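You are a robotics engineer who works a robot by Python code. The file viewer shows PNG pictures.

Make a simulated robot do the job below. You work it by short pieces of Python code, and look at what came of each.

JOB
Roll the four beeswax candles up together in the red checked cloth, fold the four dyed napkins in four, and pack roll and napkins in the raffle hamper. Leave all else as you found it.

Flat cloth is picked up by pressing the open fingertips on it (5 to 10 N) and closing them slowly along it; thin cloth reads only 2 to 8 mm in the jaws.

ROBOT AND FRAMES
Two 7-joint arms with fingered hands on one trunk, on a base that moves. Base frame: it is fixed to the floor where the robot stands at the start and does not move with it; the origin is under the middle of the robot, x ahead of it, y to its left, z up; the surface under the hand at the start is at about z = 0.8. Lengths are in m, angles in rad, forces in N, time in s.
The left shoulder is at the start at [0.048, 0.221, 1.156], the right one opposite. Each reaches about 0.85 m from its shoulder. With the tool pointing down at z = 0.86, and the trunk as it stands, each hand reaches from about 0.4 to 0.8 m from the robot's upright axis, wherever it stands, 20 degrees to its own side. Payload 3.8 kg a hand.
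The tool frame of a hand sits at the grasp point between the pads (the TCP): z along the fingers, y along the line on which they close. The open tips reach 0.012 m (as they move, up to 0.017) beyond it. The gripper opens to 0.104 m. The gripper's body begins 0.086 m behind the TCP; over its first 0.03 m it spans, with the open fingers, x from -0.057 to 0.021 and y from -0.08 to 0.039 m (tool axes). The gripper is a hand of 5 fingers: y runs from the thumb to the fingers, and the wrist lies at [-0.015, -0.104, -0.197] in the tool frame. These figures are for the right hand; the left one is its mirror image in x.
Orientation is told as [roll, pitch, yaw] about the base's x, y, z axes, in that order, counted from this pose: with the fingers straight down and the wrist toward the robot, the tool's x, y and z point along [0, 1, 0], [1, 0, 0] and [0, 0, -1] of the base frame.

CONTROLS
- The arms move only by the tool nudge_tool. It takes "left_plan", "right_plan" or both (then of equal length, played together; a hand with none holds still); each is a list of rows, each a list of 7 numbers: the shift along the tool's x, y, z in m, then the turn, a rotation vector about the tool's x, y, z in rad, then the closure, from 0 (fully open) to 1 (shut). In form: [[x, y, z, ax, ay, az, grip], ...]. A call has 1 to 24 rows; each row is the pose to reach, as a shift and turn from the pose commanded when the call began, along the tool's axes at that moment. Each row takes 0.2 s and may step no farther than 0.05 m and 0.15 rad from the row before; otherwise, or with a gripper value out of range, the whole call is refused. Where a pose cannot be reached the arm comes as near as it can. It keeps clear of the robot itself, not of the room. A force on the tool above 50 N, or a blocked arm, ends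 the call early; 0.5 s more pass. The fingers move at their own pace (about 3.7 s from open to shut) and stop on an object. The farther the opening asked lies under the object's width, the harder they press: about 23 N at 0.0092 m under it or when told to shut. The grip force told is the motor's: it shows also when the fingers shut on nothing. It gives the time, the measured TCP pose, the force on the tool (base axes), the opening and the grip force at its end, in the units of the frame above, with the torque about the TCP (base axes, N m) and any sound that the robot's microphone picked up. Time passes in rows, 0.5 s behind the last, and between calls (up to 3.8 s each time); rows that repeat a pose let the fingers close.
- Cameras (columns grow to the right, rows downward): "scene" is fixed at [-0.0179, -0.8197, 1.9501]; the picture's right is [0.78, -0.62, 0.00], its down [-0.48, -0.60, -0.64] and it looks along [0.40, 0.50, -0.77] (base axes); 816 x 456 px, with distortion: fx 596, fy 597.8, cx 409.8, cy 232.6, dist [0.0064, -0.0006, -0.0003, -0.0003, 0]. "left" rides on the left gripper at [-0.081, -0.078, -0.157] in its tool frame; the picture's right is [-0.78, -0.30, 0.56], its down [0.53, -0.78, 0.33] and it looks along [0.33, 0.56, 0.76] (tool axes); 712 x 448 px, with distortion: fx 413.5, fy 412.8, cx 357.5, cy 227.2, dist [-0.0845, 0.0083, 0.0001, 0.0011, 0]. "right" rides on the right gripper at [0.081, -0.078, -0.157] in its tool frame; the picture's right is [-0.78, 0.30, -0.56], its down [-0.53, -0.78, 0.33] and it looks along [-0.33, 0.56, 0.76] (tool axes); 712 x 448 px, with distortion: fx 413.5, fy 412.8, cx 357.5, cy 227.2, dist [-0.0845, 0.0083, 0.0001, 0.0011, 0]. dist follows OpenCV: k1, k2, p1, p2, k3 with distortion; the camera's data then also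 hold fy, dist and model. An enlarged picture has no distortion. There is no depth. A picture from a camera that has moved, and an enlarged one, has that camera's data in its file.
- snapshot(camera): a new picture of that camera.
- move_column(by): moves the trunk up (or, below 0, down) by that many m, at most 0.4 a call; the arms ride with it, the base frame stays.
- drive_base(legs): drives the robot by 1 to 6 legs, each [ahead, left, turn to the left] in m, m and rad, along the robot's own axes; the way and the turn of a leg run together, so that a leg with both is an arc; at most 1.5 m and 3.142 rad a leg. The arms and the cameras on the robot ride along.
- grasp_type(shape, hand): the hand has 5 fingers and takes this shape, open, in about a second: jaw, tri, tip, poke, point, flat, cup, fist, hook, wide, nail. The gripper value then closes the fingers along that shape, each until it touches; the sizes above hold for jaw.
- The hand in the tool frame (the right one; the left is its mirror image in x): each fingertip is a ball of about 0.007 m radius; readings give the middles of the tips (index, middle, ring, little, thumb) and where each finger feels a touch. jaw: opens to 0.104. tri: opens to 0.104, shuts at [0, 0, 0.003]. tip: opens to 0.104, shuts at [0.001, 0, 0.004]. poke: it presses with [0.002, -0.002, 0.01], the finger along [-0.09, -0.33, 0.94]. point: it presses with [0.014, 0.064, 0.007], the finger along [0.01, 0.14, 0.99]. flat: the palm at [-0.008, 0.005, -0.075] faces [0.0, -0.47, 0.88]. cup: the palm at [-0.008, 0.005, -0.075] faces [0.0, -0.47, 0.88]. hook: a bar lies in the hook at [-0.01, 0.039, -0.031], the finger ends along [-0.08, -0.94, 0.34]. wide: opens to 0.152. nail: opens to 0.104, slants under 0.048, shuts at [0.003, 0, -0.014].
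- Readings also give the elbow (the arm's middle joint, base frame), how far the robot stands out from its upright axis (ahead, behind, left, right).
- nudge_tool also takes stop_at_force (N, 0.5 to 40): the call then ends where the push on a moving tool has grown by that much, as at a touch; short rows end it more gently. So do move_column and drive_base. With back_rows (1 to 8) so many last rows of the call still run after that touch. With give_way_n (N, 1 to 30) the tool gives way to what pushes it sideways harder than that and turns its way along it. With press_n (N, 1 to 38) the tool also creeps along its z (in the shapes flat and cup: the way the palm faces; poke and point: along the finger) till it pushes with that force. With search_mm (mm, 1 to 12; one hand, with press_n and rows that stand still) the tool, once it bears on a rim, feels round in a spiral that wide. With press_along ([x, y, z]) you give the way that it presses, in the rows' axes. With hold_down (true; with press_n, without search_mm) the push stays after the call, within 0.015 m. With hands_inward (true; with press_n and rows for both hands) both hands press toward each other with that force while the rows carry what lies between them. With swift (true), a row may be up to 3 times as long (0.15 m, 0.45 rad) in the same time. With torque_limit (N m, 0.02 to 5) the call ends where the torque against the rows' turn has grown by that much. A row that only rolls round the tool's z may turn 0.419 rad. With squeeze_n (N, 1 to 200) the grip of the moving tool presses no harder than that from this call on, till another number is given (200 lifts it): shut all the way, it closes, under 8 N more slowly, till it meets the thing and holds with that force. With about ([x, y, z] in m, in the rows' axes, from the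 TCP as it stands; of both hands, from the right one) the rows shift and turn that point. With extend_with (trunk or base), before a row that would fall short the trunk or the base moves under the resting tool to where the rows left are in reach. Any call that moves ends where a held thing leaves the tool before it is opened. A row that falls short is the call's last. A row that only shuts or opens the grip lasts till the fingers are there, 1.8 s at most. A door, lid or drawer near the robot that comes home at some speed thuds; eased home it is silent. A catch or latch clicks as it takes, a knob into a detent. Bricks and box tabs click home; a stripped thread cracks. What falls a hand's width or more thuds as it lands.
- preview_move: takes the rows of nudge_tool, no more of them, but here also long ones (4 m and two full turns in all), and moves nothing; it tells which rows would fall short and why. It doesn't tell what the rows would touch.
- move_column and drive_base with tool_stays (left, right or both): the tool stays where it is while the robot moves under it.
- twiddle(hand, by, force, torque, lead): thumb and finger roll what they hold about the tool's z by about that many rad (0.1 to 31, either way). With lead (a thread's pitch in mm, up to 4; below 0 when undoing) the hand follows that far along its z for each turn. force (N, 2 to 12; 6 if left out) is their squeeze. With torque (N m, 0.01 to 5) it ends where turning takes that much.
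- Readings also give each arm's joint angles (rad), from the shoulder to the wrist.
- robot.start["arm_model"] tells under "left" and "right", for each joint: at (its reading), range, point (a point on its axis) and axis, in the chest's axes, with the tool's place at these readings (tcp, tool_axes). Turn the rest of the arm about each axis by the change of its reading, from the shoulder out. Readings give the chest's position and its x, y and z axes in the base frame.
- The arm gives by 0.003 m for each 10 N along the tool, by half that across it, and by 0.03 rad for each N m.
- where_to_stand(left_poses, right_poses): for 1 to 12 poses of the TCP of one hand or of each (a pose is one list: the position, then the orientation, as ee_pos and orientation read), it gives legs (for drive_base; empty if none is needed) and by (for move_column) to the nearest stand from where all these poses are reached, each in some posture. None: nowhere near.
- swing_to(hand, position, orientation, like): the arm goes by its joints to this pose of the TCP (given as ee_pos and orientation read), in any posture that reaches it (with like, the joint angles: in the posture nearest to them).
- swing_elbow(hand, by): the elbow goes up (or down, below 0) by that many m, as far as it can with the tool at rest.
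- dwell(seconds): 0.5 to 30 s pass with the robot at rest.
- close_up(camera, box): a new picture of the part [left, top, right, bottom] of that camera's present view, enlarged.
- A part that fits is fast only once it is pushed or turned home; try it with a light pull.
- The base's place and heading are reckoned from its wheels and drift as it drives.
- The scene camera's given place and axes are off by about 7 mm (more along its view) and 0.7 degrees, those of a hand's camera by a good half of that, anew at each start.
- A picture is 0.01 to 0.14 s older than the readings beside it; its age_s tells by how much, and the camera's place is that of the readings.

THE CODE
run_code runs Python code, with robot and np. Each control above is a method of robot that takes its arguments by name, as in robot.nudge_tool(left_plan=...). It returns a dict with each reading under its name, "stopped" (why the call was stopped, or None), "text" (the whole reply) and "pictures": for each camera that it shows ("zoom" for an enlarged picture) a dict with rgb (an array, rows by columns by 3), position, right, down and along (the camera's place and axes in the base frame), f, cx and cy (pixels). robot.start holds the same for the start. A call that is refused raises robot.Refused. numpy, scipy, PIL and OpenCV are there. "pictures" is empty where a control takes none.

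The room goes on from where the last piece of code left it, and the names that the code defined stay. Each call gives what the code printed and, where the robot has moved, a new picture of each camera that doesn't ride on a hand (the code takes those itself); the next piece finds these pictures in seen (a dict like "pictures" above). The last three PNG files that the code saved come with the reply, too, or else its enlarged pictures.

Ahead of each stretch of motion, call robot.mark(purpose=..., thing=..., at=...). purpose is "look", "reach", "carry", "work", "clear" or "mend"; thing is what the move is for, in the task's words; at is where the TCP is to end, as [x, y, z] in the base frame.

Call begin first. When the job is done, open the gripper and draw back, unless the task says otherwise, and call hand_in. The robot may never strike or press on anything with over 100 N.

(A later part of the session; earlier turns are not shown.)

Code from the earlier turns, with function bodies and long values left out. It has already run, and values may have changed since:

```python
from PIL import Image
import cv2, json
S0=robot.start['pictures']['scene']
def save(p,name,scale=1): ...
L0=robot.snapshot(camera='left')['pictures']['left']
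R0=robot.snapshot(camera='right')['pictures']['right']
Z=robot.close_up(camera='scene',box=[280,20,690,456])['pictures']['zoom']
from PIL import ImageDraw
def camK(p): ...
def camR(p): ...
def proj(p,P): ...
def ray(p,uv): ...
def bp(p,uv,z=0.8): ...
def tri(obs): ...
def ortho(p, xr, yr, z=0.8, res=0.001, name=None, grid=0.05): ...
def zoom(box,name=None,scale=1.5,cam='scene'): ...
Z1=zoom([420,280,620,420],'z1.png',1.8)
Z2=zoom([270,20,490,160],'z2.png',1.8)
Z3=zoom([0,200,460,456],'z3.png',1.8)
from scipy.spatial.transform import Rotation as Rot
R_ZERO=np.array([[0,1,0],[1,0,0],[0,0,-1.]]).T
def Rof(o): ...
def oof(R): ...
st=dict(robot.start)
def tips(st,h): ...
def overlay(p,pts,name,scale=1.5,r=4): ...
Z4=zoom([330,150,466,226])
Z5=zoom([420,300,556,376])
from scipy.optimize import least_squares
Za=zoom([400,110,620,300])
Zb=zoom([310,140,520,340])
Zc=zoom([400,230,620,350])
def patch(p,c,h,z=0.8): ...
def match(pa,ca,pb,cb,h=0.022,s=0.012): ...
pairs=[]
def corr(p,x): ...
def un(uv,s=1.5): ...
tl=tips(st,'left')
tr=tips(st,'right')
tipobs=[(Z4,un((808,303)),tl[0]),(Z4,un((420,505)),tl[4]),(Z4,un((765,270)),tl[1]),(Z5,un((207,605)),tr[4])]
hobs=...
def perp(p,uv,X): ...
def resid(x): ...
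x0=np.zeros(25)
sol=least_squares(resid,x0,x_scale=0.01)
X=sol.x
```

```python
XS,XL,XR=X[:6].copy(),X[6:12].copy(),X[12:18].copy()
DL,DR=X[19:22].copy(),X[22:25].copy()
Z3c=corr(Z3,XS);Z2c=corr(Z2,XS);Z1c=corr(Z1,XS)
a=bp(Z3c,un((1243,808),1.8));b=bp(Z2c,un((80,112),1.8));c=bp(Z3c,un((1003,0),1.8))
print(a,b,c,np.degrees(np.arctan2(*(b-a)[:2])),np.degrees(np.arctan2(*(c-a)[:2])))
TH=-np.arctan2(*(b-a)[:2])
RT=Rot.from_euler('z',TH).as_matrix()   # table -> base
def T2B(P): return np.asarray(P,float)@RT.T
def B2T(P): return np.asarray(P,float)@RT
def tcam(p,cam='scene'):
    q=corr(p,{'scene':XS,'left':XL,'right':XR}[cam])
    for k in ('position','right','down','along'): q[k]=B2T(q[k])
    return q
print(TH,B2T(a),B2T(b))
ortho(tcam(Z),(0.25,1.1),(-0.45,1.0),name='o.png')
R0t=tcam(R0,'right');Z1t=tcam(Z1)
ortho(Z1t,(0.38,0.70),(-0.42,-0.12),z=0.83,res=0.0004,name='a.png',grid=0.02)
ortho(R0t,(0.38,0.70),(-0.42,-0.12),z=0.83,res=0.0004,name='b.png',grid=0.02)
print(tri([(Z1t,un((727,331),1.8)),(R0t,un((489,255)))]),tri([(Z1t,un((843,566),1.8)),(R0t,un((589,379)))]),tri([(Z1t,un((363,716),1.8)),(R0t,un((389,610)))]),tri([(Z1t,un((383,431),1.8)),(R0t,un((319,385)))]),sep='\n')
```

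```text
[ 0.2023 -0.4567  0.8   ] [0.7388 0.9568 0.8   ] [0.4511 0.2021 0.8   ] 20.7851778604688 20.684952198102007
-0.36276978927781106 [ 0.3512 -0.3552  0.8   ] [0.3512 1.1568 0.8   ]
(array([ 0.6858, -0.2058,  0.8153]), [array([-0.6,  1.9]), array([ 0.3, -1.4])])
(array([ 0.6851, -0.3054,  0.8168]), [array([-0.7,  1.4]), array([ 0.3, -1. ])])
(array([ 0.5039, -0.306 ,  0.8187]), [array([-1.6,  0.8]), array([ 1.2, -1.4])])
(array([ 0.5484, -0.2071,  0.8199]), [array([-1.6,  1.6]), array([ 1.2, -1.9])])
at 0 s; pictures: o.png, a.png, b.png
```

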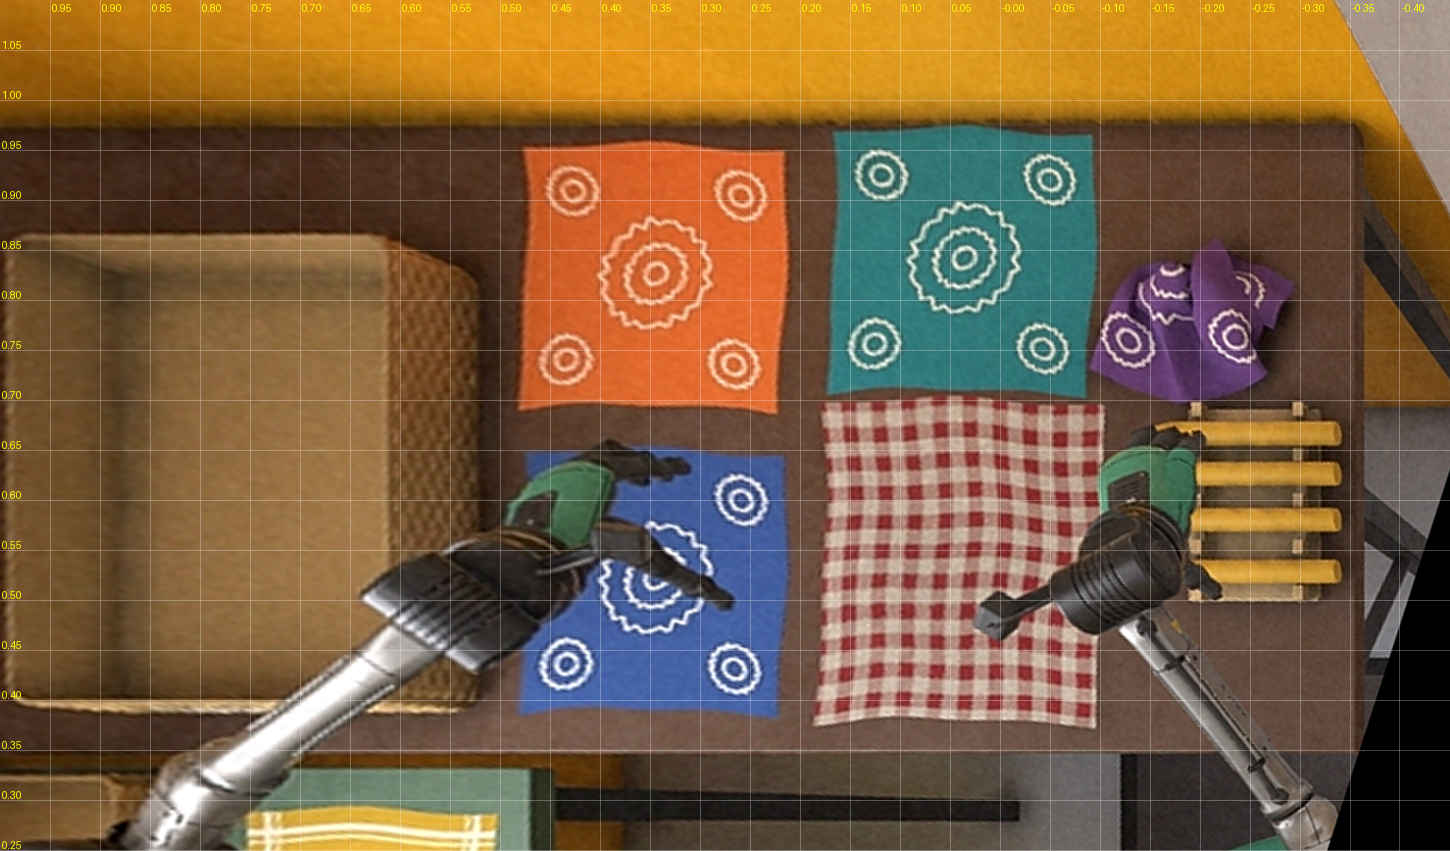

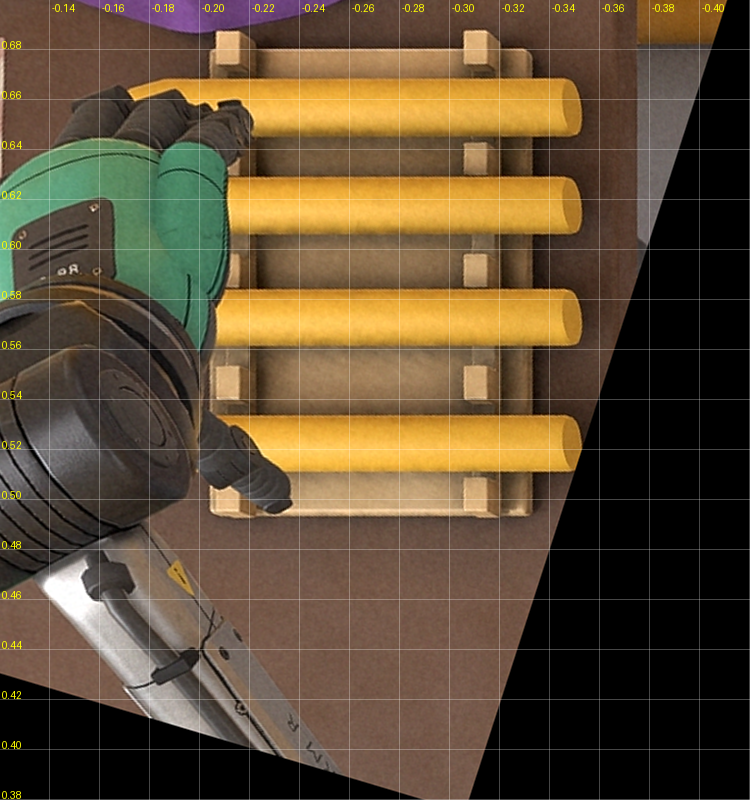

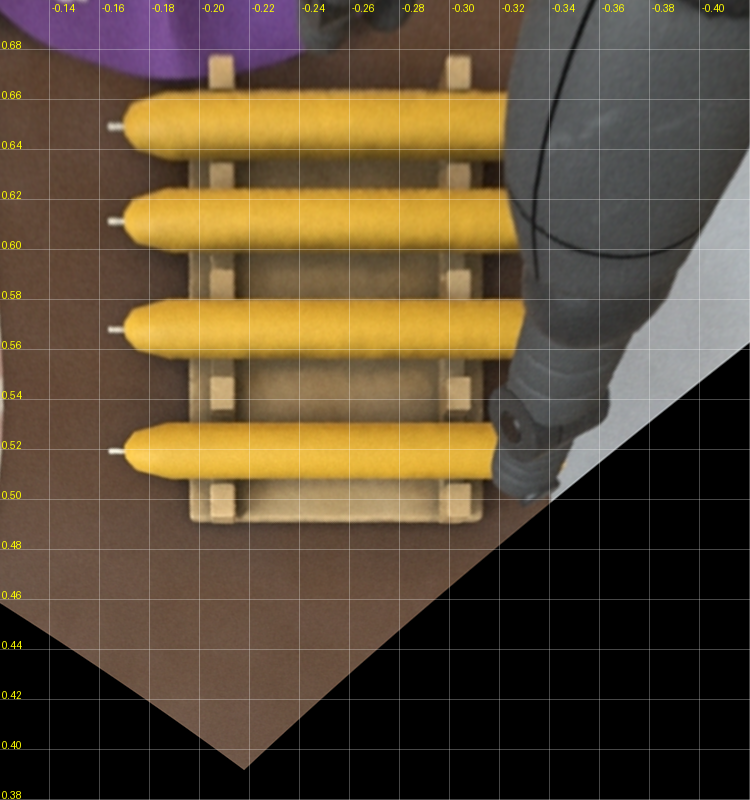

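```python
Z6=zoom([330,330,700,456],'a.png',1.8)
Z7=zoom([60,280,340,456],'b.png',1.8)
Z8=zoom([0,0,330,200],'c.png',1.8)
for u in (0.85,0.9,0.95):
    P=list(T2B([u,-0.07,0.81]))+[0,0,TH]; Q=list(T2B([u,0.15,0.81]))+[0,0,TH]
    r=robot.where_to_stand(left_poses=[Q],right_poses=[P]); print(u,r['text'])
```

```text
0.85 legs: [[0.225, 0.0, 0.0], [0.0, 0.0, -0.262]]
by: -0.1
0.9 legs: [[0.225, -0.075, 0.0], [0.0, 0.0, -0.262]]
by: -0.1
0.95 legs: [[0.225, -0.15, 0.0], [0.0, 0.0, -0.262]]
by: -0.1
at 0 s; pictures: scene, a.png, b.png, c.png
```

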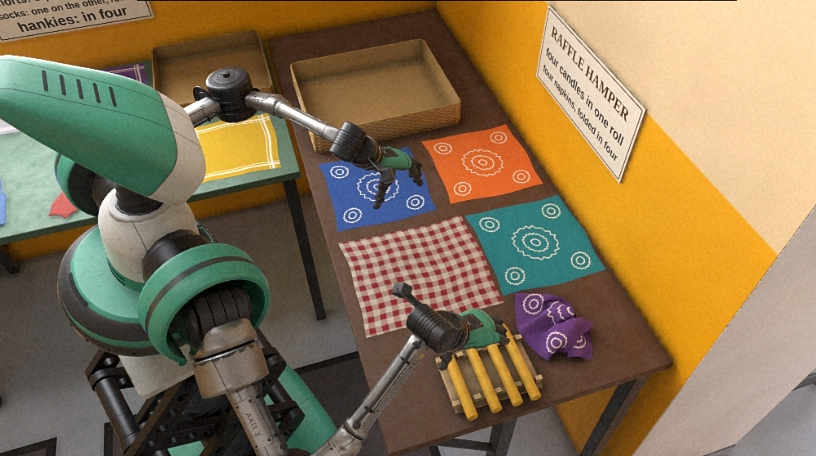

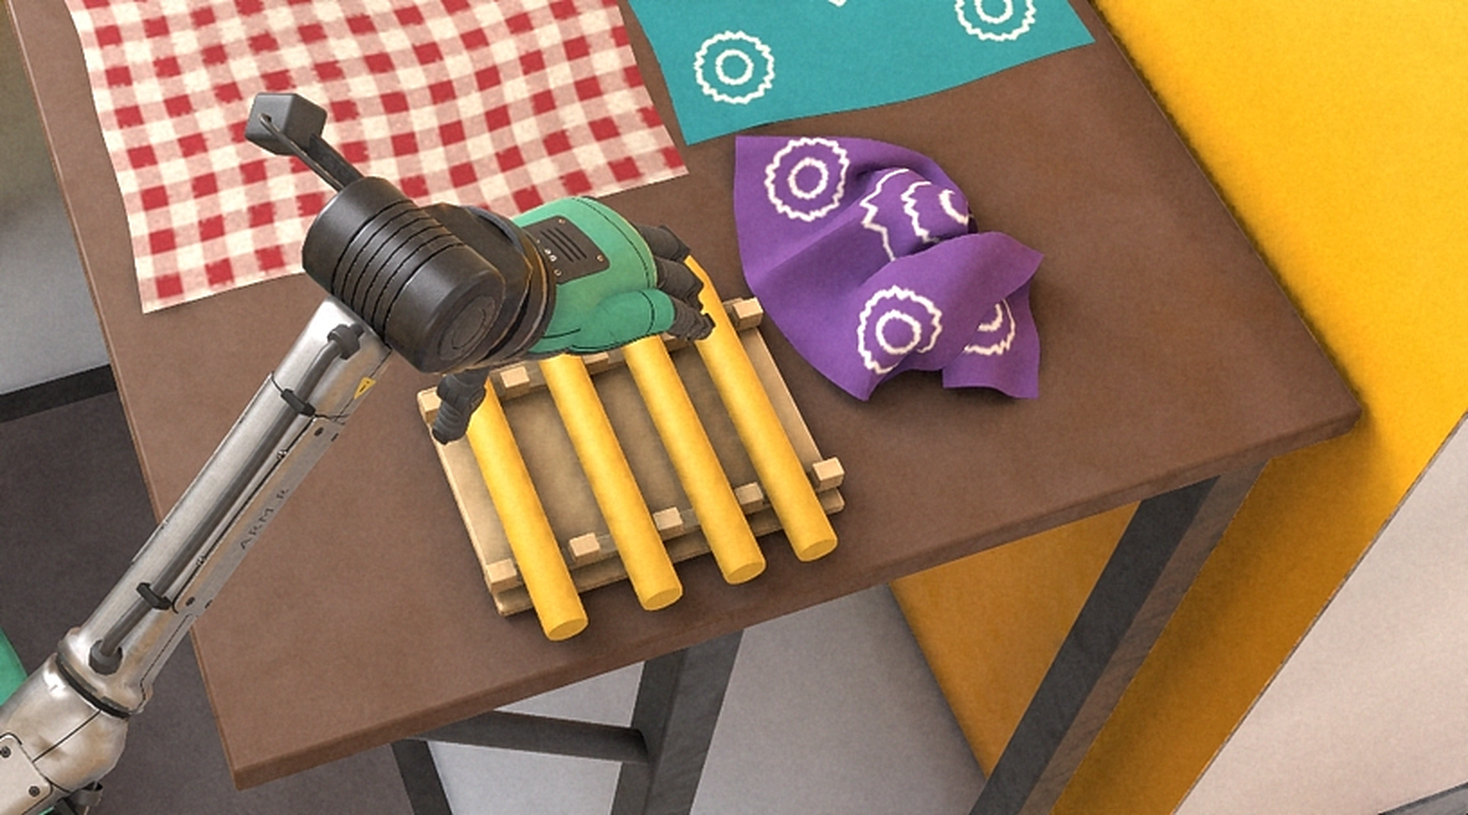

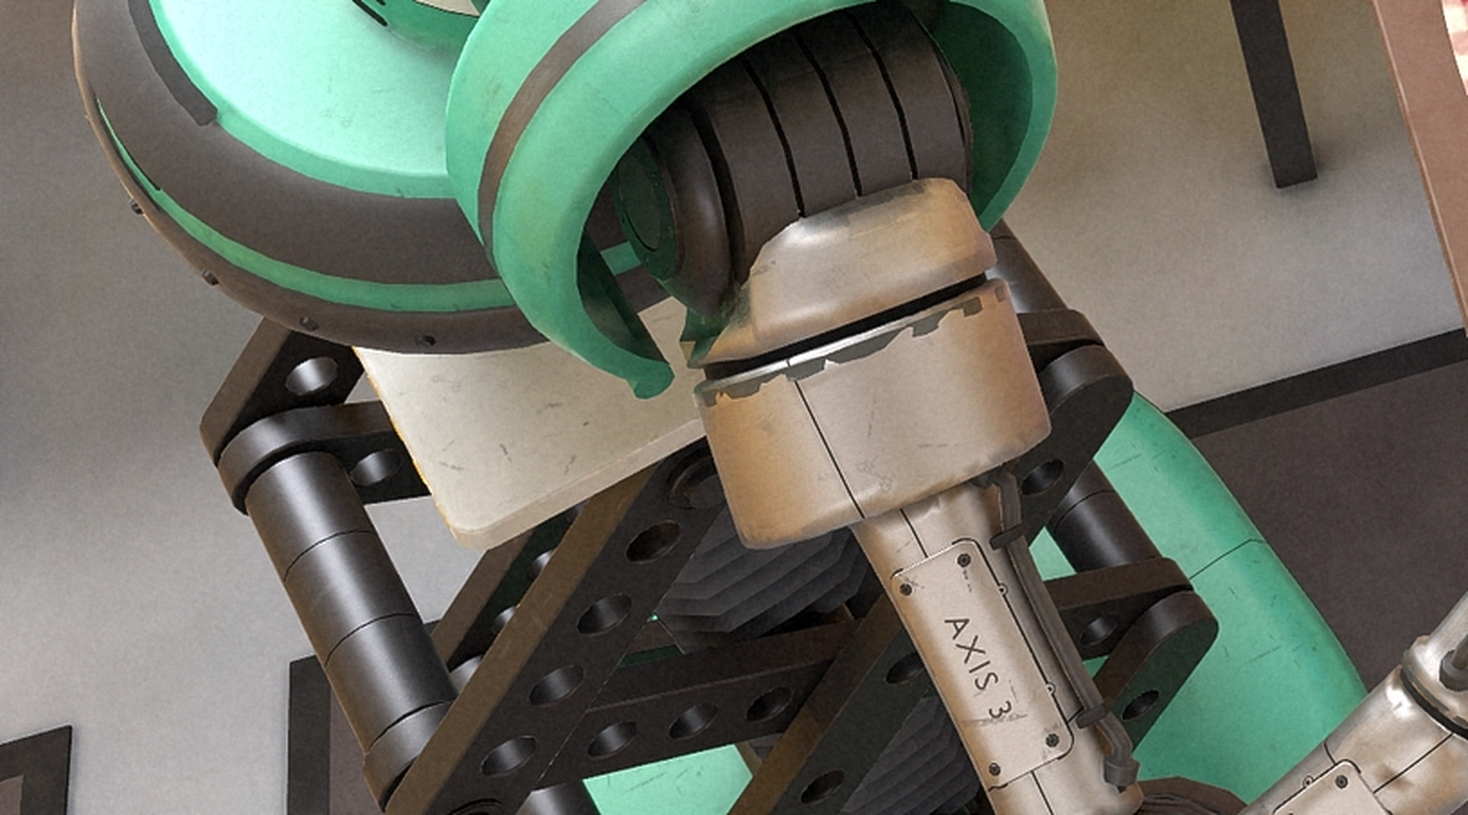

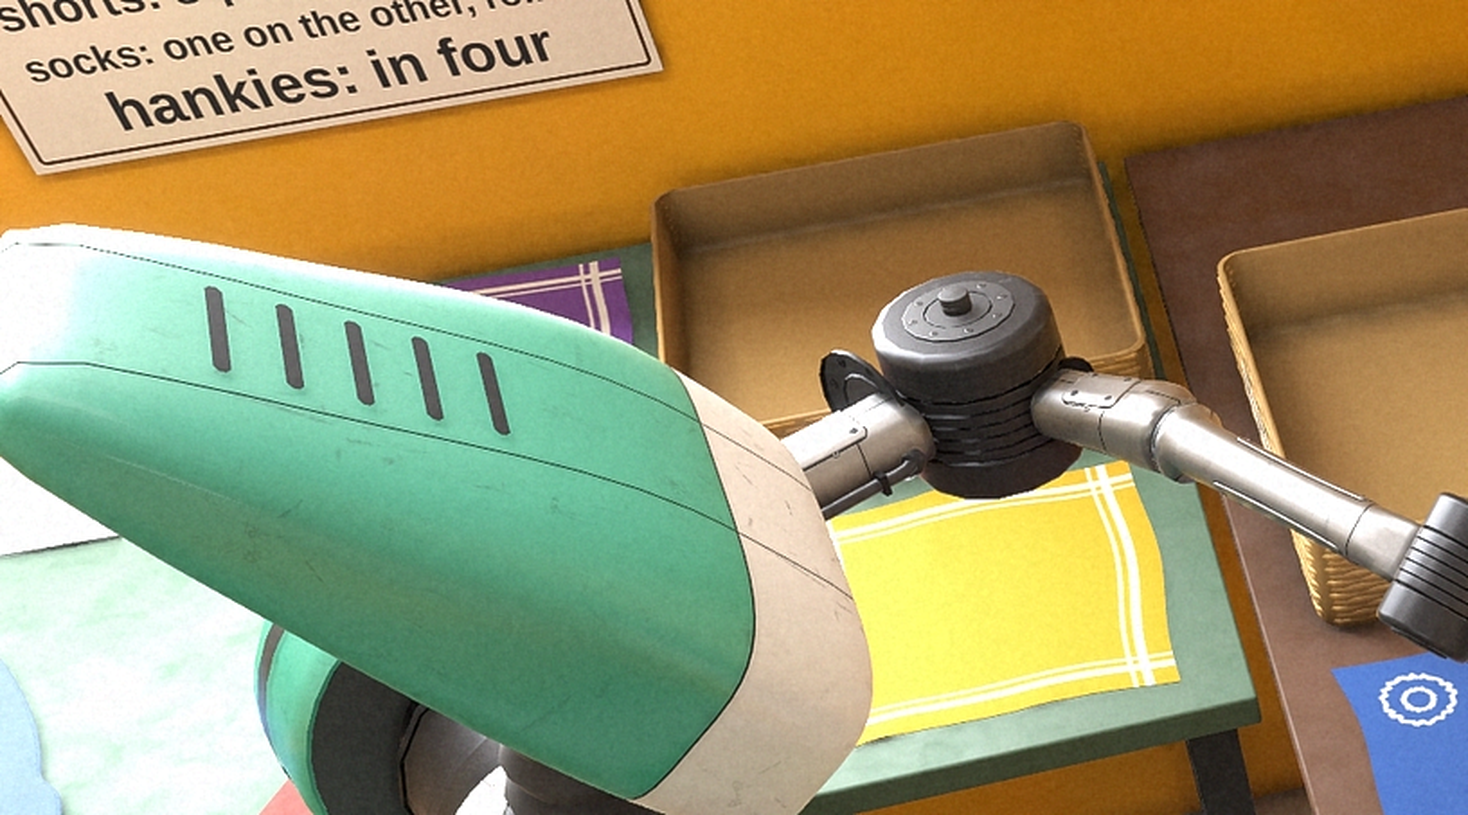

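```python
Z7c=corr(Z7,XS)
for z in (0.5,0.6,0.65,0.7,0.75,0.8):
    print(z,[bp(Z7c,un(q,1.8),z)[:2] for q in [(280,450),(410,780),(1090,385),(1180,630),(1220,625),(200,435)]])
Z3t=tcam(Z3);Z8t=tcam(Z8);Z2t=tcam(Z2)
print('green leg foot',bp(Z3t,un((1010,383),1.8),0),bp(Z3t,un((1038,378),1.8),0))
for z in (0.7,0.75,0.8): print('green corner',bp(Z8t,un((1255,698),1.8),z))
print('hamper bottom',[bp(Z2t,un(q,1.8),0.8) for q in [(385,782),(1185,605),(1000,650)]])
for z in (0.87,0.88,0.89,0.90): print(z,[bp(Z2t,un(q,1.8),z)[:2] for q in [(208,250),(985,105),(1210,480),(800,565)]])
print('floor', [bp(Z2t,un(q,1.8),0.805)[:2] for q in [(255,365),(985,228),(1130,490)]])
print('base',[bp(Z7c,un(q,1.8),0.25)[:2] for q in [(1140,395),(1265,540),(1360,690)]])
```

```text
0.5 [array([-0.2163,  0.2771]), array([-0.2305,  0.0453]), array([0.168 , 0.0212]), array([ 0.1312, -0.1389]), array([ 0.1498, -0.1501]), array([-0.2491,  0.3154])]
0.6 [array([-0.2024,  0.2017]), array([-0.2156, -0.0141]), array([ 0.1554, -0.0365]), array([ 0.1212, -0.1856]), array([ 0.1385, -0.196 ]), array([-0.2329,  0.2374])]
0.65 [array([-0.1954,  0.164 ]), array([-0.2081, -0.0438]), array([ 0.1491, -0.0654]), array([ 0.1162, -0.2089]), array([ 0.1328, -0.219 ]), array([-0.2248,  0.1984])]
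0.7 [array([-0.1884,  0.1263]), array([-0.2007, -0.0735]), array([ 0.1428, -0.0943]), array([ 0.1111, -0.2323]), array([ 0.1272, -0.242 ]), array([-0.2167,  0.1594])]
0.75 [array([-0.1815,  0.0886]), array([-0.1932, -0.1032]), array([ 0.1365, -0.1231]), array([ 0.1061, -0.2556]), array([ 0.1215, -0.2649]), array([-0.2086,  0.1203])]
0.8 [array([-0.1745,  0.0509]), array([-0.1858, -0.1329]), array([ 0.1302, -0.152 ]), array([ 0.1011, -0.279 ]), array([ 0.1158, -0.2879]), array([-0.2005,  0.0813])]
green leg foot [0.2809 0.5041 0.    ] [0.3143 0.5005 0.    ]
green corner [0.336  0.5765 0.7   ]
green corner [0.3336 0.5227 0.75  ]
green corner [0.3312 0.4689 0.8   ]
hamper bottom [array([0.401 , 0.5189, 0.8   ]), array([0.817 , 0.5204, 0.8   ]), array([0.7164, 0.5171, 0.8   ])]
0.87 [array([0.3912, 0.8837]), array([0.8299, 0.8826]), array([0.8295, 0.5279]), array([0.6176, 0.5293])]
0.88 [array([0.3901, 0.8684]), array([0.8247, 0.8673]), array([0.8244, 0.5159]), array([0.6145, 0.5173])]
0.89 [array([0.3891, 0.8531]), array([0.8196, 0.8521]), array([0.8193, 0.5039]), array([0.6113, 0.5053])]
0.9 [array([0.388 , 0.8378]), array([0.8145, 0.8368]), array([0.8141, 0.4919]), array([0.6082, 0.4932])]
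floor [array([0.4033, 0.8669]), array([0.8233, 0.862 ]), array([0.8201, 0.6114])]
base [array([0.2221, 0.1377]), array([ 0.2319, -0.0043]), array([ 0.2245, -0.127 ])]
at 0 s; pictures: none, as the robot has not moved
```

```python
import datetime
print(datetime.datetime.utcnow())
AM=robot.start['arm_model']
def fk(h,q):
    m=AM[h];R=np.eye(3);t=np.zeros(3);pts=[]
    for i in range(7):
        p=np.array(m['point'][i]);a=np.array(m['axis'][i]);a=a/np.linalg.norm(a)
        pts.append(R@p+t)
        Ri=Rot.from_rotvec(a*(q[i]-m['at'][i])).as_matrix()
        t=t+R@(p-Ri@p);R=R@Ri
    return R@np.array(m['tcp'])+t,R@np.array(m['tool_axes']).T,pts
CH0=np.array(st['chest position']);CA0=np.array(st['chest axes']).T
for h in('left','right'):
    p,R,pts=fk(h,st[h+'_joint angles']);print(CH0+CA0@p,st[h+'_ee_pos'],oof(CA0@R),[CH0+CA0@x for x in pts])
def ik(h,P,R,base,dz=0,q0=None,pitch=0.132):
    # P,R in table frame; base=(u,v,heading in table frame)
    Rb=Rot.from_euler('z',base[2]).as_matrix();ca=Rb@Rot.from_euler('y',pitch).as_matrix()
    c=np.array([base[0],base[1],0])+Rb@(CH0+[0,0,dz])
    p=ca.T@(np.array(P)-c);Rr=ca.T@R
    rg=np.array(AM[h]['range']);lo=rg[:,0]+0.03;hi=rg[:,1]-0.03
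    if q0 is None: q0=np.array([0.6,0.6,0,1.6,1.3,-1.4,0.5])*(1 if h=='right' else np.array([1,1,-1,1,-1,-1,-1]))
    q0=np.clip(q0,lo+1e-3,hi-1e-3)
    def f(q):
        a,b,_=fk(h,q);return np.r_[(a-p)*10,Rot.from_matrix(b@Rr.T).as_rotvec()*2,(q-q0)*0.004]
    s=least_squares(f,q0,bounds=(lo,hi),max_nfev=60)
    a,b,pts=fk(h,s.x)
    return s.x,np.linalg.norm(a-p),np.linalg.norm(s.fun[3:6])/2,c+ca@pts[3]
def RO(yaw=0,pitch=0,roll=0):
    # tool orientation in the table frame; pitch>0: fingers point forward
    return Rot.from_euler('z',yaw).as_matrix()@Rot.from_euler('y',-pitch).as_matrix()@Rot.from_euler('x',roll).as_matrix()@R_ZERO
for ub in (-0.03,0.05,0.13):
  for dz in (0,-0.1,0.08):
    out=[]
    for u in (0.39,0.45,0.7,0.75,0.8,0.85,0.9,0.95):
        q,e,er,el=ik('right',[u,-0.07,0.812],RO(0.2),(ub,0.04,0),dz); out.append('%.3f'%(e+er*0.2))
    print(ub,dz,out)
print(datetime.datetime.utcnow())
```

```text
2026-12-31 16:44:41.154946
[ 0.535  -0.0593  0.9821] [0.5353, -0.0597, 0.9869] [-0.006  -0.0037  0.0046] [array([0.0478, 0.1521, 1.1556]), array([0.0478, 0.2211, 1.1556]), array([0.1321, 0.2447, 1.1538]), array([0.337 , 0.2712, 1.1522]), array([0.3864, 0.1743, 1.1604]), array([ 0.4298, -0.0436,  1.1789]), array([ 0.463 , -0.0438,  1.135 ])]
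[ 0.4041 -0.4368  0.9397] [0.4044, -0.4374, 0.9447] [-0.0014  0.0113  0.0035] [array([ 0.0478, -0.152 ,  1.1556]), array([ 0.0478, -0.2211,  1.1556]), array([ 0.028 , -0.2891,  1.104 ]), array([ 0.0083, -0.4596,  0.9891]), array([ 0.1086, -0.4746,  1.0292]), array([ 0.3019, -0.452 ,  1.1381]), array([ 0.3345, -0.4519,  1.0938])]
-0.03 0 ['0.000', '0.000', '0.000', '0.034', '0.087', '0.142', '0.196', '0.250']
-0.03 -0.1 ['0.000', '0.000', '0.000', '0.017', '0.069', '0.123', '0.177', '0.233']
-0.03 0.08 ['0.000', '0.000', '0.008', '0.060', '0.114', '0.167', '0.220', '0.272']
0.05 0 ['0.006', '0.000', '0.000', '0.000', '0.002', '0.055', '0.109', '0.163']
0.05 -0.1 ['0.048', '0.000', '0.000', '0.000', '0.000', '0.037', '0.090', '0.145']
0.05 0.08 ['0.000', '0.000', '0.000', '0.000', '0.029', '0.082', '0.135', '0.188']
0.13 0 ['0.074', '0.024', '0.000', '0.000', '0.000', '0.000', '0.023', '0.076']
0.13 -0.1 ['0.118', '0.067', '0.000', '0.000', '0.000', '0.000', '0.006', '0.058']
0.13 0.08 ['0.000', '0.000', '0.000', '0.000', '0.000', '0.000', '0.050', '0.103']
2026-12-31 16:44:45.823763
at 0 s; pictures: none, as the robot has not moved
```

```python
from scipy.interpolate import PchipInterpolator
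ODO=np.zeros(3)   # true table frame = Rz(ODO[2]) @ told + ODO[:2]
HO={'left':np.array([-0.0015,-0.002,0.]),'right':np.array([0.001,0.001,0.])}
def Rz(a): return Rot.from_euler('z',a).as_matrix()
def told2true(P,h=None): return Rz(ODO[2])@B2T(P)+np.r_[ODO[:2],0]+(HO[h] if h else 0)
def true2told(P,h=None): return T2B(Rz(-ODO[2])@(np.array(P,float)-np.r_[ODO[:2],0]-(HO[h] if h else 0)))
def pose(h): return told2true(st[h+'_ee_pos'],h), Rz(ODO[2])@RT.T@Rof(st[h+'_orientation'])
def ttips(h):
    p,R=pose(h);return p+np.array(st[h+'_fingertips'])@R.T
def hcam(h):
    p=robot.snapshot(camera=h)['pictures'][h];return fixh(p,h)
def fixh(p,h):
    q=tcam(p,h);q['position']=Rz(ODO[2])@q['position']+np.r_[ODO[:2],0]+HO[h]
    for k in('right','down','along'): q[k]=Rz(ODO[2])@q[k]
    return q
def ypr(R):
    e=Rot.from_matrix(R@R_ZERO.T).as_euler('ZYX');return np.array([e[0],-e[1],e[2]])
GRIP={'left':0.,'right':0.}
def upd(r,show=True):
    for k,v in r.items():
        if k!='pictures': st[k]=v
    if show: rep()
    elif r.get('stopped'): print('STOP',r['stopped'])
    return r
def rep():
    print('t',st['t'],'stopped',st.get('stopped'))
    for h in('left','right'):
        p,R=pose(h);print(' ',h,p,'ypr',np.round(ypr(R),3),'F',np.round(B2T(st[h+'_ft_force']),1),'gap',st[h+'_finger_gap'],'gf',st[h+'_gripper_force'])
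    ex=[l for l in st['text'].split('\n') if not any(l.startswith(k) for k in('t:','left_ee','left_or','left_ft','left_tor','left_finger','left_grip','left_sh','left_joint','left_elb','right_ee','right_or','right_ft','right_tor','right_finger','right_grip','right_sh','right_joint','right_elb','trunk tr','robot x','stands','chest'))]
    if ex: print('  |',' | '.join(ex))
def g2c(g): return float(np.clip(1-g/0.104,0,1))
def torows(h,seq):
    p0,R0_=pose(h)
    return [[*map(float,R0_.T@(np.array(p)-p0)),*map(float,Rot.from_matrix(R0_.T@R).as_rotvec()),float(c)] for p,R,c in seq]
def plan(W,v=0.2,w=0.6,ease=2.0,gv=0.03):
    # W: hand -> list of (pos, ypr or None, gap or None); smooth path through the points
    n=len(next(iter(W.values())));D={}
    for h,ws in W.items():
        p,R=pose(h);P=[p];E=[ypr(R)];C=[GRIP[h]]
        for x in ws:
            P.append(np.array(x[0],float) if x[0] is not None else P[-1])
            E.append(np.r_[x[1],0,0][:3] if len(x)>1 and x[1] is not None else E[-1])
            C.append(g2c(x[2]) if len(x)>2 and x[2] is not None else C[-1])
        D[h]=np.c_[P,E,C]
    vs=np.broadcast_to(v,n)
    dt=np.array([max(max(np.linalg.norm(d[i+1,:3]-d[i,:3])/vs[i],Rot.from_matrix(RO(*d[i,3:6]).T@RO(*d[i+1,3:6])).magnitude()/w,abs(d[i+1,6]-d[i,6])*0.104/gv,0.05) for d in D.values()) for i in range(n)])
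    T=np.r_[0,np.cumsum(dt)];N=max(1,int(np.ceil(T[-1]/0.2+ease/2)))
    while True:
        k=np.arange(N)+0.5;wt=np.minimum(1,np.minimum(k,N-k)/max(ease,1e-6)+0.15);s=np.cumsum(wt)/wt.sum()*T[-1]
        out={};ok=True
        for h,d in D.items():
            y=PchipInterpolator(T,d)(np.minimum(s,T[-1]));yy=np.r_[d[:1],y]
            Rs=[RO(*e) for e in yy[:,3:6]]
            if np.linalg.norm(np.diff(yy[:,:3],axis=0),axis=1).max()>0.048 or max(Rot.from_matrix(a.T@b).magnitude() for a,b in zip(Rs,Rs[1:]))>0.14: ok=False
            out[h]=[(a[:3],R,float(np.clip(a[6],0,1))) for a,R in zip(y,Rs[1:])]
        if ok: return out
        N+=1
def run(out,show=True,**kw):
    N=len(next(iter(out.values())));nc=int(np.ceil(N/24));per=int(np.ceil(N/nc))
    for i in range(0,N,per):
        a={h+'_plan':torows(h,s[i:i+per]) for h,s in out.items()}
        r=robot.nudge_tool(**a,**kw)
        for h,s in out.items(): GRIP[h]=s[i:i+per][-1][2]
        upd(r,show and (i+per>=N or bool(r['stopped'])))
        if r['stopped']: break
    return r
def mk(L,R): return {h:w for h,w in(('left',L),('right',R)) if w}
def go(L=None,R=None,v=0.2,w=0.6,ease=2.0,gv=0.03,show=True,**kw): return run(plan(mk(L,R),v,w,ease,gv),show,**kw)
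def pv(L=None,R=None,v=0.2):
    out=plan(mk(L,R),v)
    N=len(next(iter(out.values())));idx=np.unique(np.linspace(0,N-1,min(N,24)).round().astype(int))
    r=robot.preview_move(**{h+'_plan':torows(h,[s[i] for i in idx]) for h,s in out.items()});print(N,'rows;',r['text'])
def mark(purpose,thing,at,h='right'): robot.mark(purpose=purpose,thing=thing,at=[round(float(x),3) for x in true2told(at,h)])
def basepose():
    x,y,a=st['robot x, y, heading'];p=told2true([x,y,0]);return np.array([p[0],p[1],a-TH+ODO[2]])
def leg_to(u,v,hd):
    b=basepose();d=Rz(-b[2])@np.array([u-b[0],v-b[1],0]);t=hd-b[2]
    V=np.eye(2) if abs(t)<1e-4 else np.array([[np.sin(t),-(1-np.cos(t))],[1-np.cos(t),np.sin(t)]])/t
    a=np.linalg.solve(V,d[:2]);return [float(a[0]),float(a[1]),float(t)]
def sz(u0,u1,v0,v1,z0=0.8,z1=0.86):
    c=proj(tcam(S0),np.array([[u,v,z] for u in(u0,u1) for v in(v0,v1) for z in(z0,z1)]))
    b=[max(0,c[:,0].min()),max(0,c[:,1].min()),min(816,c[:,0].max()),min(456,c[:,1].max())]
    return tcam(zoom(b))
print(basepose(),leg_to(0.04,0.02,0))
mark('reach','beeswax candles',pose('right')[0])
r=upd(robot.drive_base(legs=[leg_to(0.04,0.02,0)],tool_stays='both'))
print(r['text'],basepose())
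L1=hcam('left');R1=hcam('right')
ortho(R1,(0.38,0.80),(-0.42,0.0),z=0.8,res=0.0005,name='a.png',grid=0.02)
ortho(R0t,(0.38,0.80),(-0.42,0.0),z=0.8,res=0.0005,name='b.png',grid=0.02)
```

```text
[ 0.0002 -0.001   0.3668] [0.043236758789458304, 0.013465275894708934, -0.36676978927781106]
t 3.7 stopped None
  left [0.5198 0.1363 0.9863] ypr [ 0.377  0.004 -0.007] F [-0.2 -0.2 -0.1] gap 0.1037 gf 0.0
  right [ 0.5376 -0.2599  0.9444] ypr [ 0.373 -0.009 -0.009] F [-0.2 -0.4  0. ] gap 0.1037 gf 0.0
t: 3.7
left_ee_pos: [0.5365, -0.0557, 0.9863]
left_orientation: [-0.007, -0.004, 0.014]
left_ft_force: [-0.2, -0.1, -0.1]
left_torque: [0.02, -0.03, 0.01]
left_finger_gap: 0.1037
left_gripper_force: 0.0
left_shape: jaw
left_fingertips: [[-0.0065, 0.0577, 0.0034], [0.0107, 0.0587, 0.0037], [0.0284, 0.0603, 0.0], [0.0423, 0.0573, -0.019], [0.0001, -0.0587, 0.0014]]
left_joint angles: [1.669, 0.777, -1.466, 2.128, -2.199, 1.723, -1.494]
left_elbow: [0.446, 0.2871, 1.1509]
right_ee_pos: [0.4091, -0.4343, 0.9444]
right_orientation: [-0.009, 0.009, 0.01]
right_ft_force: [-0.3, -0.3, 0.0]
right_torque: [0.04, -0.04, 0.02]
right_finger_gap: 0.1037
right_gripper_force: 0.0
right_shape: jaw
right_fingertips: [[0.0059, 0.0578, 0.0028], [-0.0104, 0.0589, 0.0043], [-0.0279, 0.0591, 0.0002], [-0.0435, 0.0562, -0.0189], [-0.0001, -0.0586, 0.0019]]
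right_joint angles: [0.485, 1.049, -0.195, 2.051, 1.087, -1.33, 0.171]
right_elbow: [-0.0011, -0.481, 1.0241]
trunk travel left (down, up): [-0.233, 0.223]
robot x, y, heading: [0.0465, 0.0059, -0.361]
stands out: [0.57, 0.37, 0.46, 0.55]
chest position: [0.0531, 0.0024, 1.1656]
chest axes: [[0.9282, -0.348, -0.1319], [0.351, 0.9364, -0.0002], [0.1235, -0.0461, 0.9913]] [0.0414 0.022  0.0018]
at 4 s; pictures: scene, a.png, b.png
```

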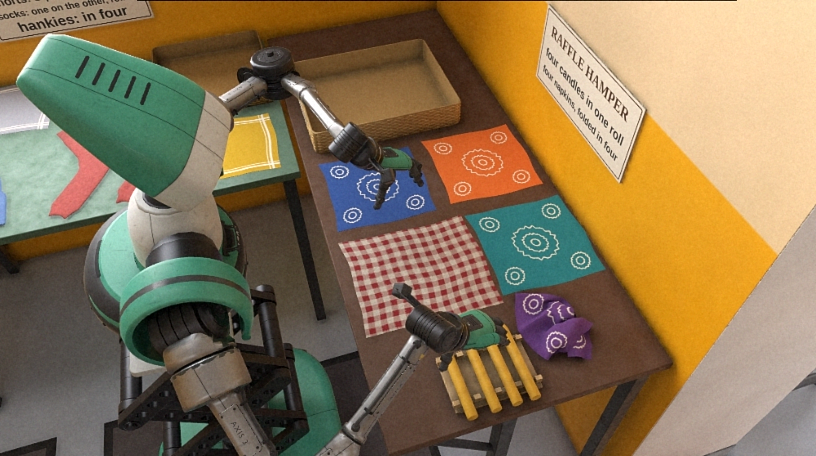

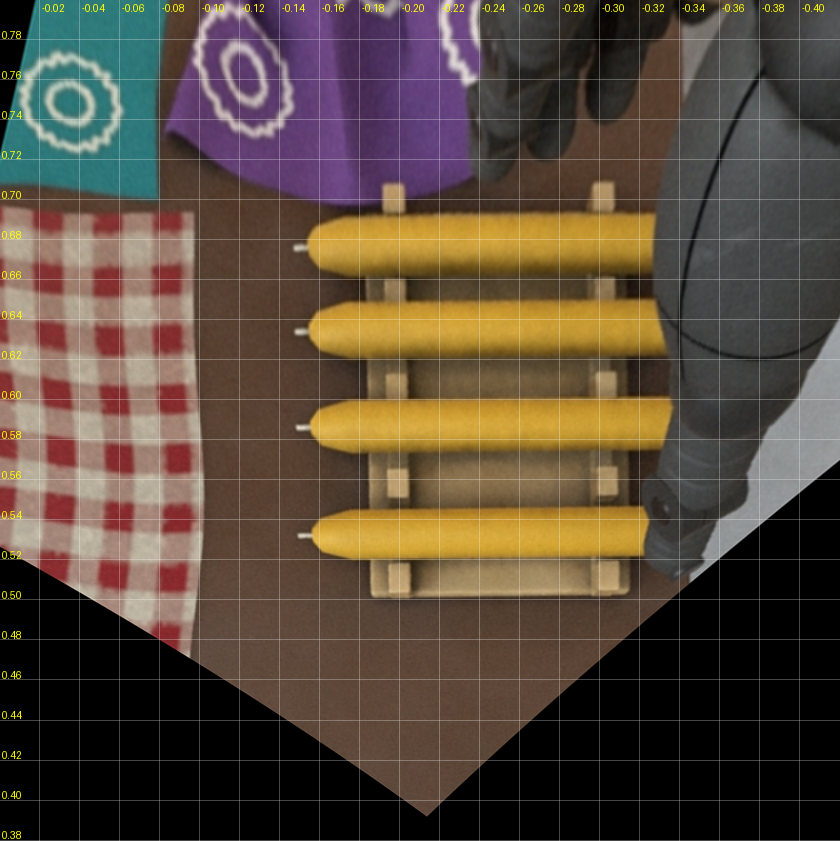

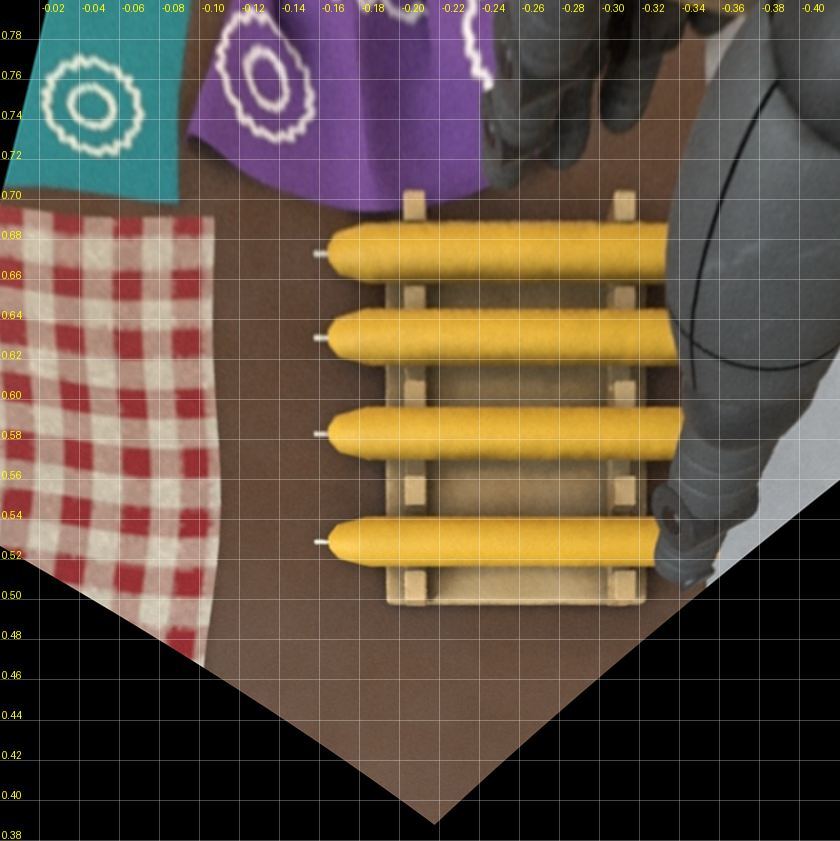

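```python
def register(ref,cur,pts,z=0.8,h=0.025,s=0.022,thr=0.85):
    out=[]
    for c in pts:
        A=patch(ref,c,h,z);B=patch(cur,c,h+s,z)
        g=lambda I:cv2.GaussianBlur(I.mean(2),(0,0),1.5)
        if g(A).std()<6: continue
        r=cv2.matchTemplate(g(B),g(A),cv2.TM_CCOEFF_NORMED); _,m,_,loc=cv2.minMaxLoc(r)
        if m>thr: out.append([*c,s-loc[1]*0.0005,s-loc[0]*0.0005,m])
    return np.array(out)
Zat=tcam(Za);Zbt=tcam(Zb);L0t=tcam(L0,'left')
a=register(Zat,L1,[(0.755,0.127),(0.74,0.267),(0.905,0.26),(0.83,0.345),(0.91,0.428),(0.75,-0.04),(0.84,0.036)]);print(a)
b=register(Zbt,L1,[(0.60,0.26),(0.69,0.17),(0.63,0.225)]);print(b)
c=register(tcam(Zc),R1,[(0.75,-0.043),(0.69,-0.09)]);print(c)
print(register(R0t,R1,[(0.75,-0.043),(0.69,-0.09),(0.51,-0.2),(0.51,-0.3),(0.68,-0.17)]))
print(register(L0t,L1,[(0.755,0.127),(0.74,0.267),(0.905,0.26),(0.6,0.26),(0.75,-0.04)]))
```

```text
[[ 0.755   0.127   0.0015  0.009   0.9852]
 [ 0.74    0.267  -0.0005  0.01    0.9369]
 [ 0.905   0.26    0.0005  0.0115  0.977 ]
 [ 0.83    0.345  -0.0015  0.0115  0.97  ]
 [ 0.91    0.428  -0.002   0.0125  0.9564]
 [ 0.75   -0.04    0.004   0.0065  0.9858]]
[[ 0.6     0.26   -0.0015  0.008   0.9853]
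 [ 0.69    0.17    0.0005  0.008   0.9959]
 [ 0.63    0.225  -0.001   0.008   0.9886]]
[[ 0.75   -0.043  -0.003   0.008   0.9619]
 [ 0.69   -0.09   -0.002   0.007   0.9945]]
[[ 0.75   -0.043   0.0015  0.0105  0.9226]
 [ 0.69   -0.09    0.002   0.01    0.9981]
 [ 0.51   -0.2     0.0035  0.008   0.9967]
 [ 0.51   -0.3     0.005   0.008   0.9945]
 [ 0.68   -0.17    0.003   0.01    0.9949]]
[[ 0.755   0.127  -0.0035  0.0055  0.9886]
 [ 0.74    0.267  -0.005   0.005   0.9747]
 [ 0.905   0.26   -0.0055  0.007   0.9918]
 [ 0.6     0.26   -0.0045  0.0035  0.9921]
 [ 0.75   -0.04   -0.001   0.006   0.9952]]
at 4 s; pictures: none, as the robot has not moved
```

```python
ODO[:]=[-0.002,0,-0.012]
Lw=[((0.43,0.27,0.94),(-0.5,0,0),0.04)];Rw=[((0.523,-0.25,0.865),(0,0,0),0.038)]
pv(Lw,Rw)
mark('reach','beeswax candle',(0.523,-0.25,0.826))
go(Lw,Rw)
print(st['right_fingertips'],st['left_fingertips'])
R2=hcam('right');L2=hcam('left')
overlay(R2,list(ttips('right'))+[(u,v,0.822) for u in(0.523,0.573,0.618,0.658) for v in(-0.165,-0.25)],'a.png')
save(L2,'b.png',1.5)
```

```text
12 rows; every row is in reach
left fingertips at the last pose, as now bent (base frame): [[0.534, 0.059, 0.936], [0.547, 0.069, 0.935], [0.561, 0.08, 0.939], [0.57, 0.092, 0.958], [0.461, 0.151, 0.937]]
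right fingertips at the last pose, as now bent (base frame): [[0.462, -0.43, 0.861], [0.457, -0.446, 0.86], [0.451, -0.462, 0.864], [0.444, -0.476, 0.883], [0.35, -0.395, 0.862]]
t 7.1 stopped None
  left [0.4296 0.2694 0.9387] ypr [-0.496 -0.002  0.002] F [-0.  -0.2  0.1] gap 0.0408 gf 0.1
  right [ 0.5226 -0.2506  0.8639] ypr [ 0.007 -0.003  0.   ] F [ 0.1 -0.2 -0.1] gap 0.0367 gf 0.0
  | left joints allow a turn about the tool's z of: [0.0, -0.349] | right joints allow a turn about the tool's z of: [1.047, -3.665]
[[0.0058, 0.0269, 0.0044], [-0.011, 0.0257, 0.0044], [-0.0264, 0.0263, 0.0], [-0.0424, 0.0285, -0.0124], [-0.0001, -0.0266, 0.0028]] [[-0.0063, 0.0264, 0.0039], [0.0108, 0.0271, 0.0035], [0.0272, 0.0275, 0.0006], [0.0418, 0.0303, -0.0129], [0.0006, -0.0281, 0.0032]]
at 7 s; pictures: scene, a.png, b.png
```

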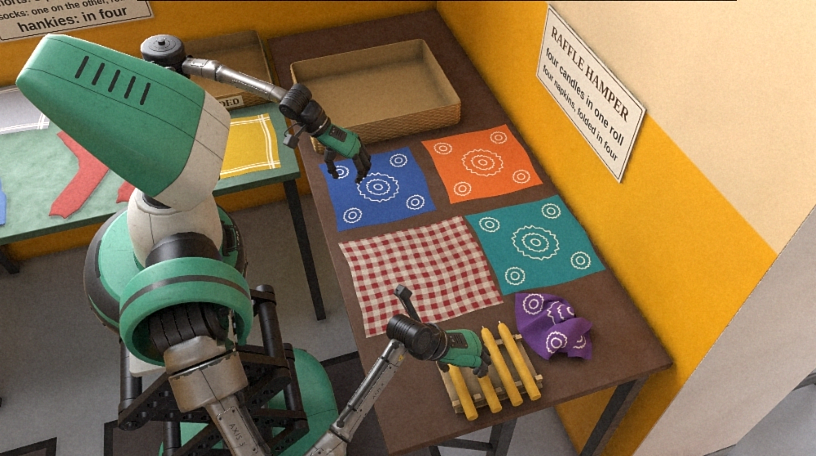

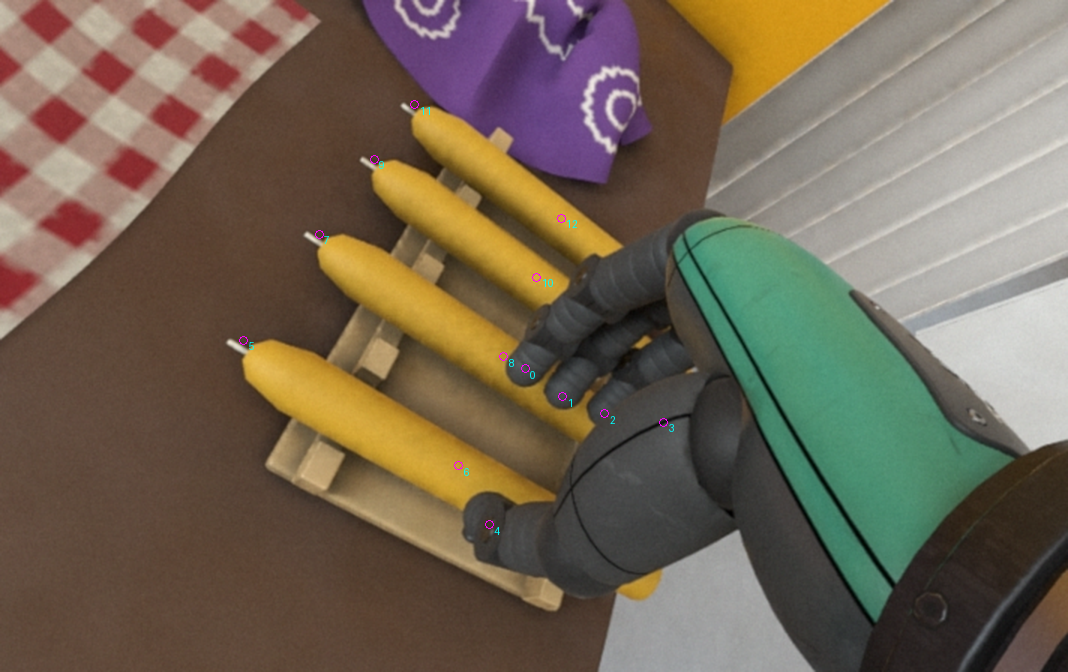

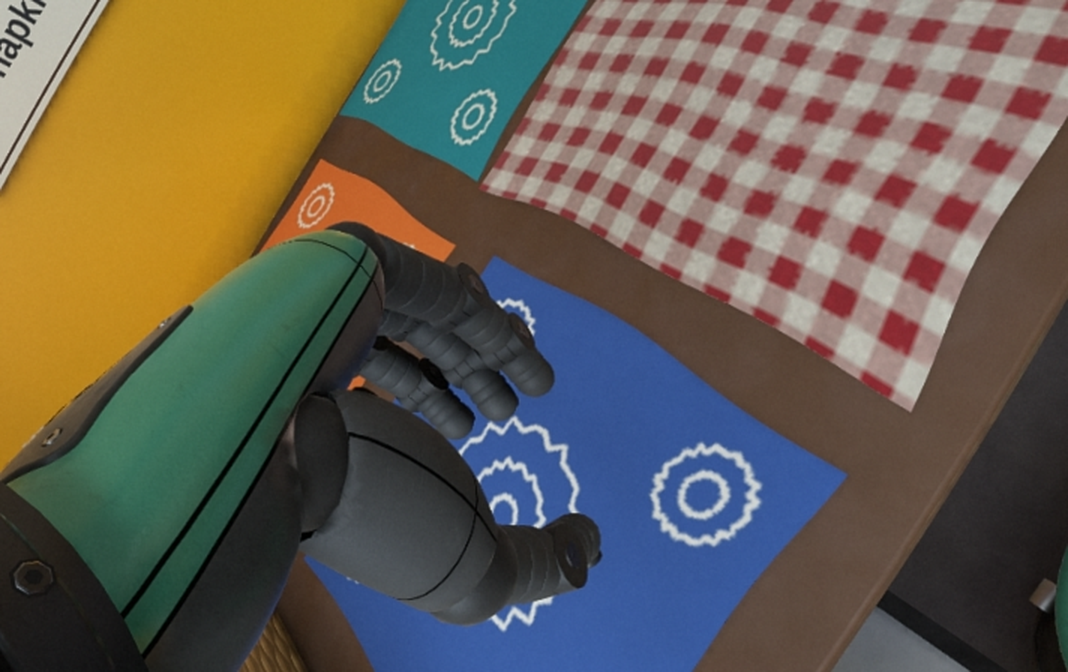

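```python
print(st['left_joint angles'],st['left_elbow'],st['right_joint angles'],st['right_elbow'])
w2=[(229,343),(306,235),(362,159),(403,105)]
w1=[(0.5318,-0.1495),(0.5860,-0.1487),(0.6338,-0.148),(0.6757,-0.1475)]
ODOs=ODO.copy();ODO[:]=0
R1c=dict(R1);ODO[:]=ODOs
R1c['position']=Rz(ODO[2])@(R1['position']-HO['right'])+np.r_[ODO[:2],0]+HO['right']
for k in('right','down','along'):R1c[k]=Rz(ODO[2])@R1[k]
for a,b in zip(w2,w1):
    print(tri([(R2,un(a)),(R1c,proj(R1,[*b,0.8]))]),bp(R2,un(a),0.822),bp(R1c,proj(R1,[*b,0.8]),0.822))
print(register(tcam(Zc),R2,[(0.69,-0.09)]),register(Zbt,L2,[(0.43,0.267),(0.385,0.18),(0.39,0.225),(0.755,0.127)]))
```

```text
[1.517, 1.686, -1.482, 2.423, -1.827, 0.873, -2.812] [0.2671, 0.4721, 1.1589] [0.318, 0.958, -0.293, 2.129, 0.648, -1.3, 0.625] [-0.0128, -0.4592, 0.989]
(array([ 0.5188, -0.1618,  0.8262]), [array([ 0.3, -1.6]), array([-0.6,  0.9])]) [ 0.5197 -0.1618  0.822 ] [ 0.5209 -0.1606  0.822 ]
(array([ 0.5706, -0.1609,  0.8217]), [array([-0.1, -1.5]), array([-0.3,  1. ])]) [ 0.5696 -0.1614  0.822 ] [ 0.5712 -0.1604  0.822 ]
(array([ 0.6151, -0.1607,  0.8217]), [array([-0.2, -1.1]), array([-0.1,  0.7])]) [ 0.6143 -0.1612  0.822 ] [ 0.6155 -0.1603  0.822 ]
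(array([ 0.654 , -0.1607,  0.8218]), [array([-0.2, -0.8]), array([-0. ,  0.6])]) [ 0.6534 -0.1611  0.822 ] [ 0.6544 -0.1603  0.822 ]
[] [[ 0.43    0.267   0.0015 -0.001   0.9741]
 [ 0.385   0.18    0.0015 -0.0025  0.9968]
 [ 0.39    0.225   0.0015 -0.002   0.9748]
 [ 0.755   0.127   0.0085 -0.003   0.9679]]
at 7 s; pictures: none, as the robot has not moved
```

```python
def grip(L=None,R=None,n=3,show=True,**kw):
    a={}
    for h,g in(('left',L),('right',R)):
        if g is not None: GRIP[h]=g2c(g);a[h+'_plan']=[[0,0,0,0,0,0,GRIP[h]]]*n
    return upd(robot.nudge_tool(**a,**kw),show)
go(R=[((0.5205,-0.25,0.8275),(0,0,0))],v=0.08,show=False)
grip(R=0.0,n=1,squeeze_n=9)
print(st['right_fingertips'])
save(hcam('right'),'a.png',1.5)
```

```text
t 9.7 stopped None
  left [0.4296 0.2695 0.9389] ypr [-0.496 -0.     0.004] F [ 0.1 -0.3  0.1] gap 0.0408 gf 0.1
  right [ 0.5203 -0.249   0.8285] ypr [-0.     0.004 -0.003] F [0.4 0.  0.9] gap 0.0145 gf 9.4
  | left_mean force: [-0.04, -0.21, 0.02] | right_mean force: [-0.09, -0.09, 0.81] | right_touch: [[0.0055, 0.0105, 0.0056], [-0.011, 0.0085, 0.0058], [-0.0276, 0.007, 0.0025], -, [0.0002, -0.0123, 0.0044]] | right joints allow a turn about the tool's z of: [1.745, -3.665]
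[[0.0057, 0.0152, 0.004], [-0.0108, 0.0144, 0.0043], [-0.028, 0.0121, 0.0016], [-0.0433, 0.0102, -0.0128], [0.0011, -0.0168, 0.0021]]
at 10 s; pictures: scene, a.png
```

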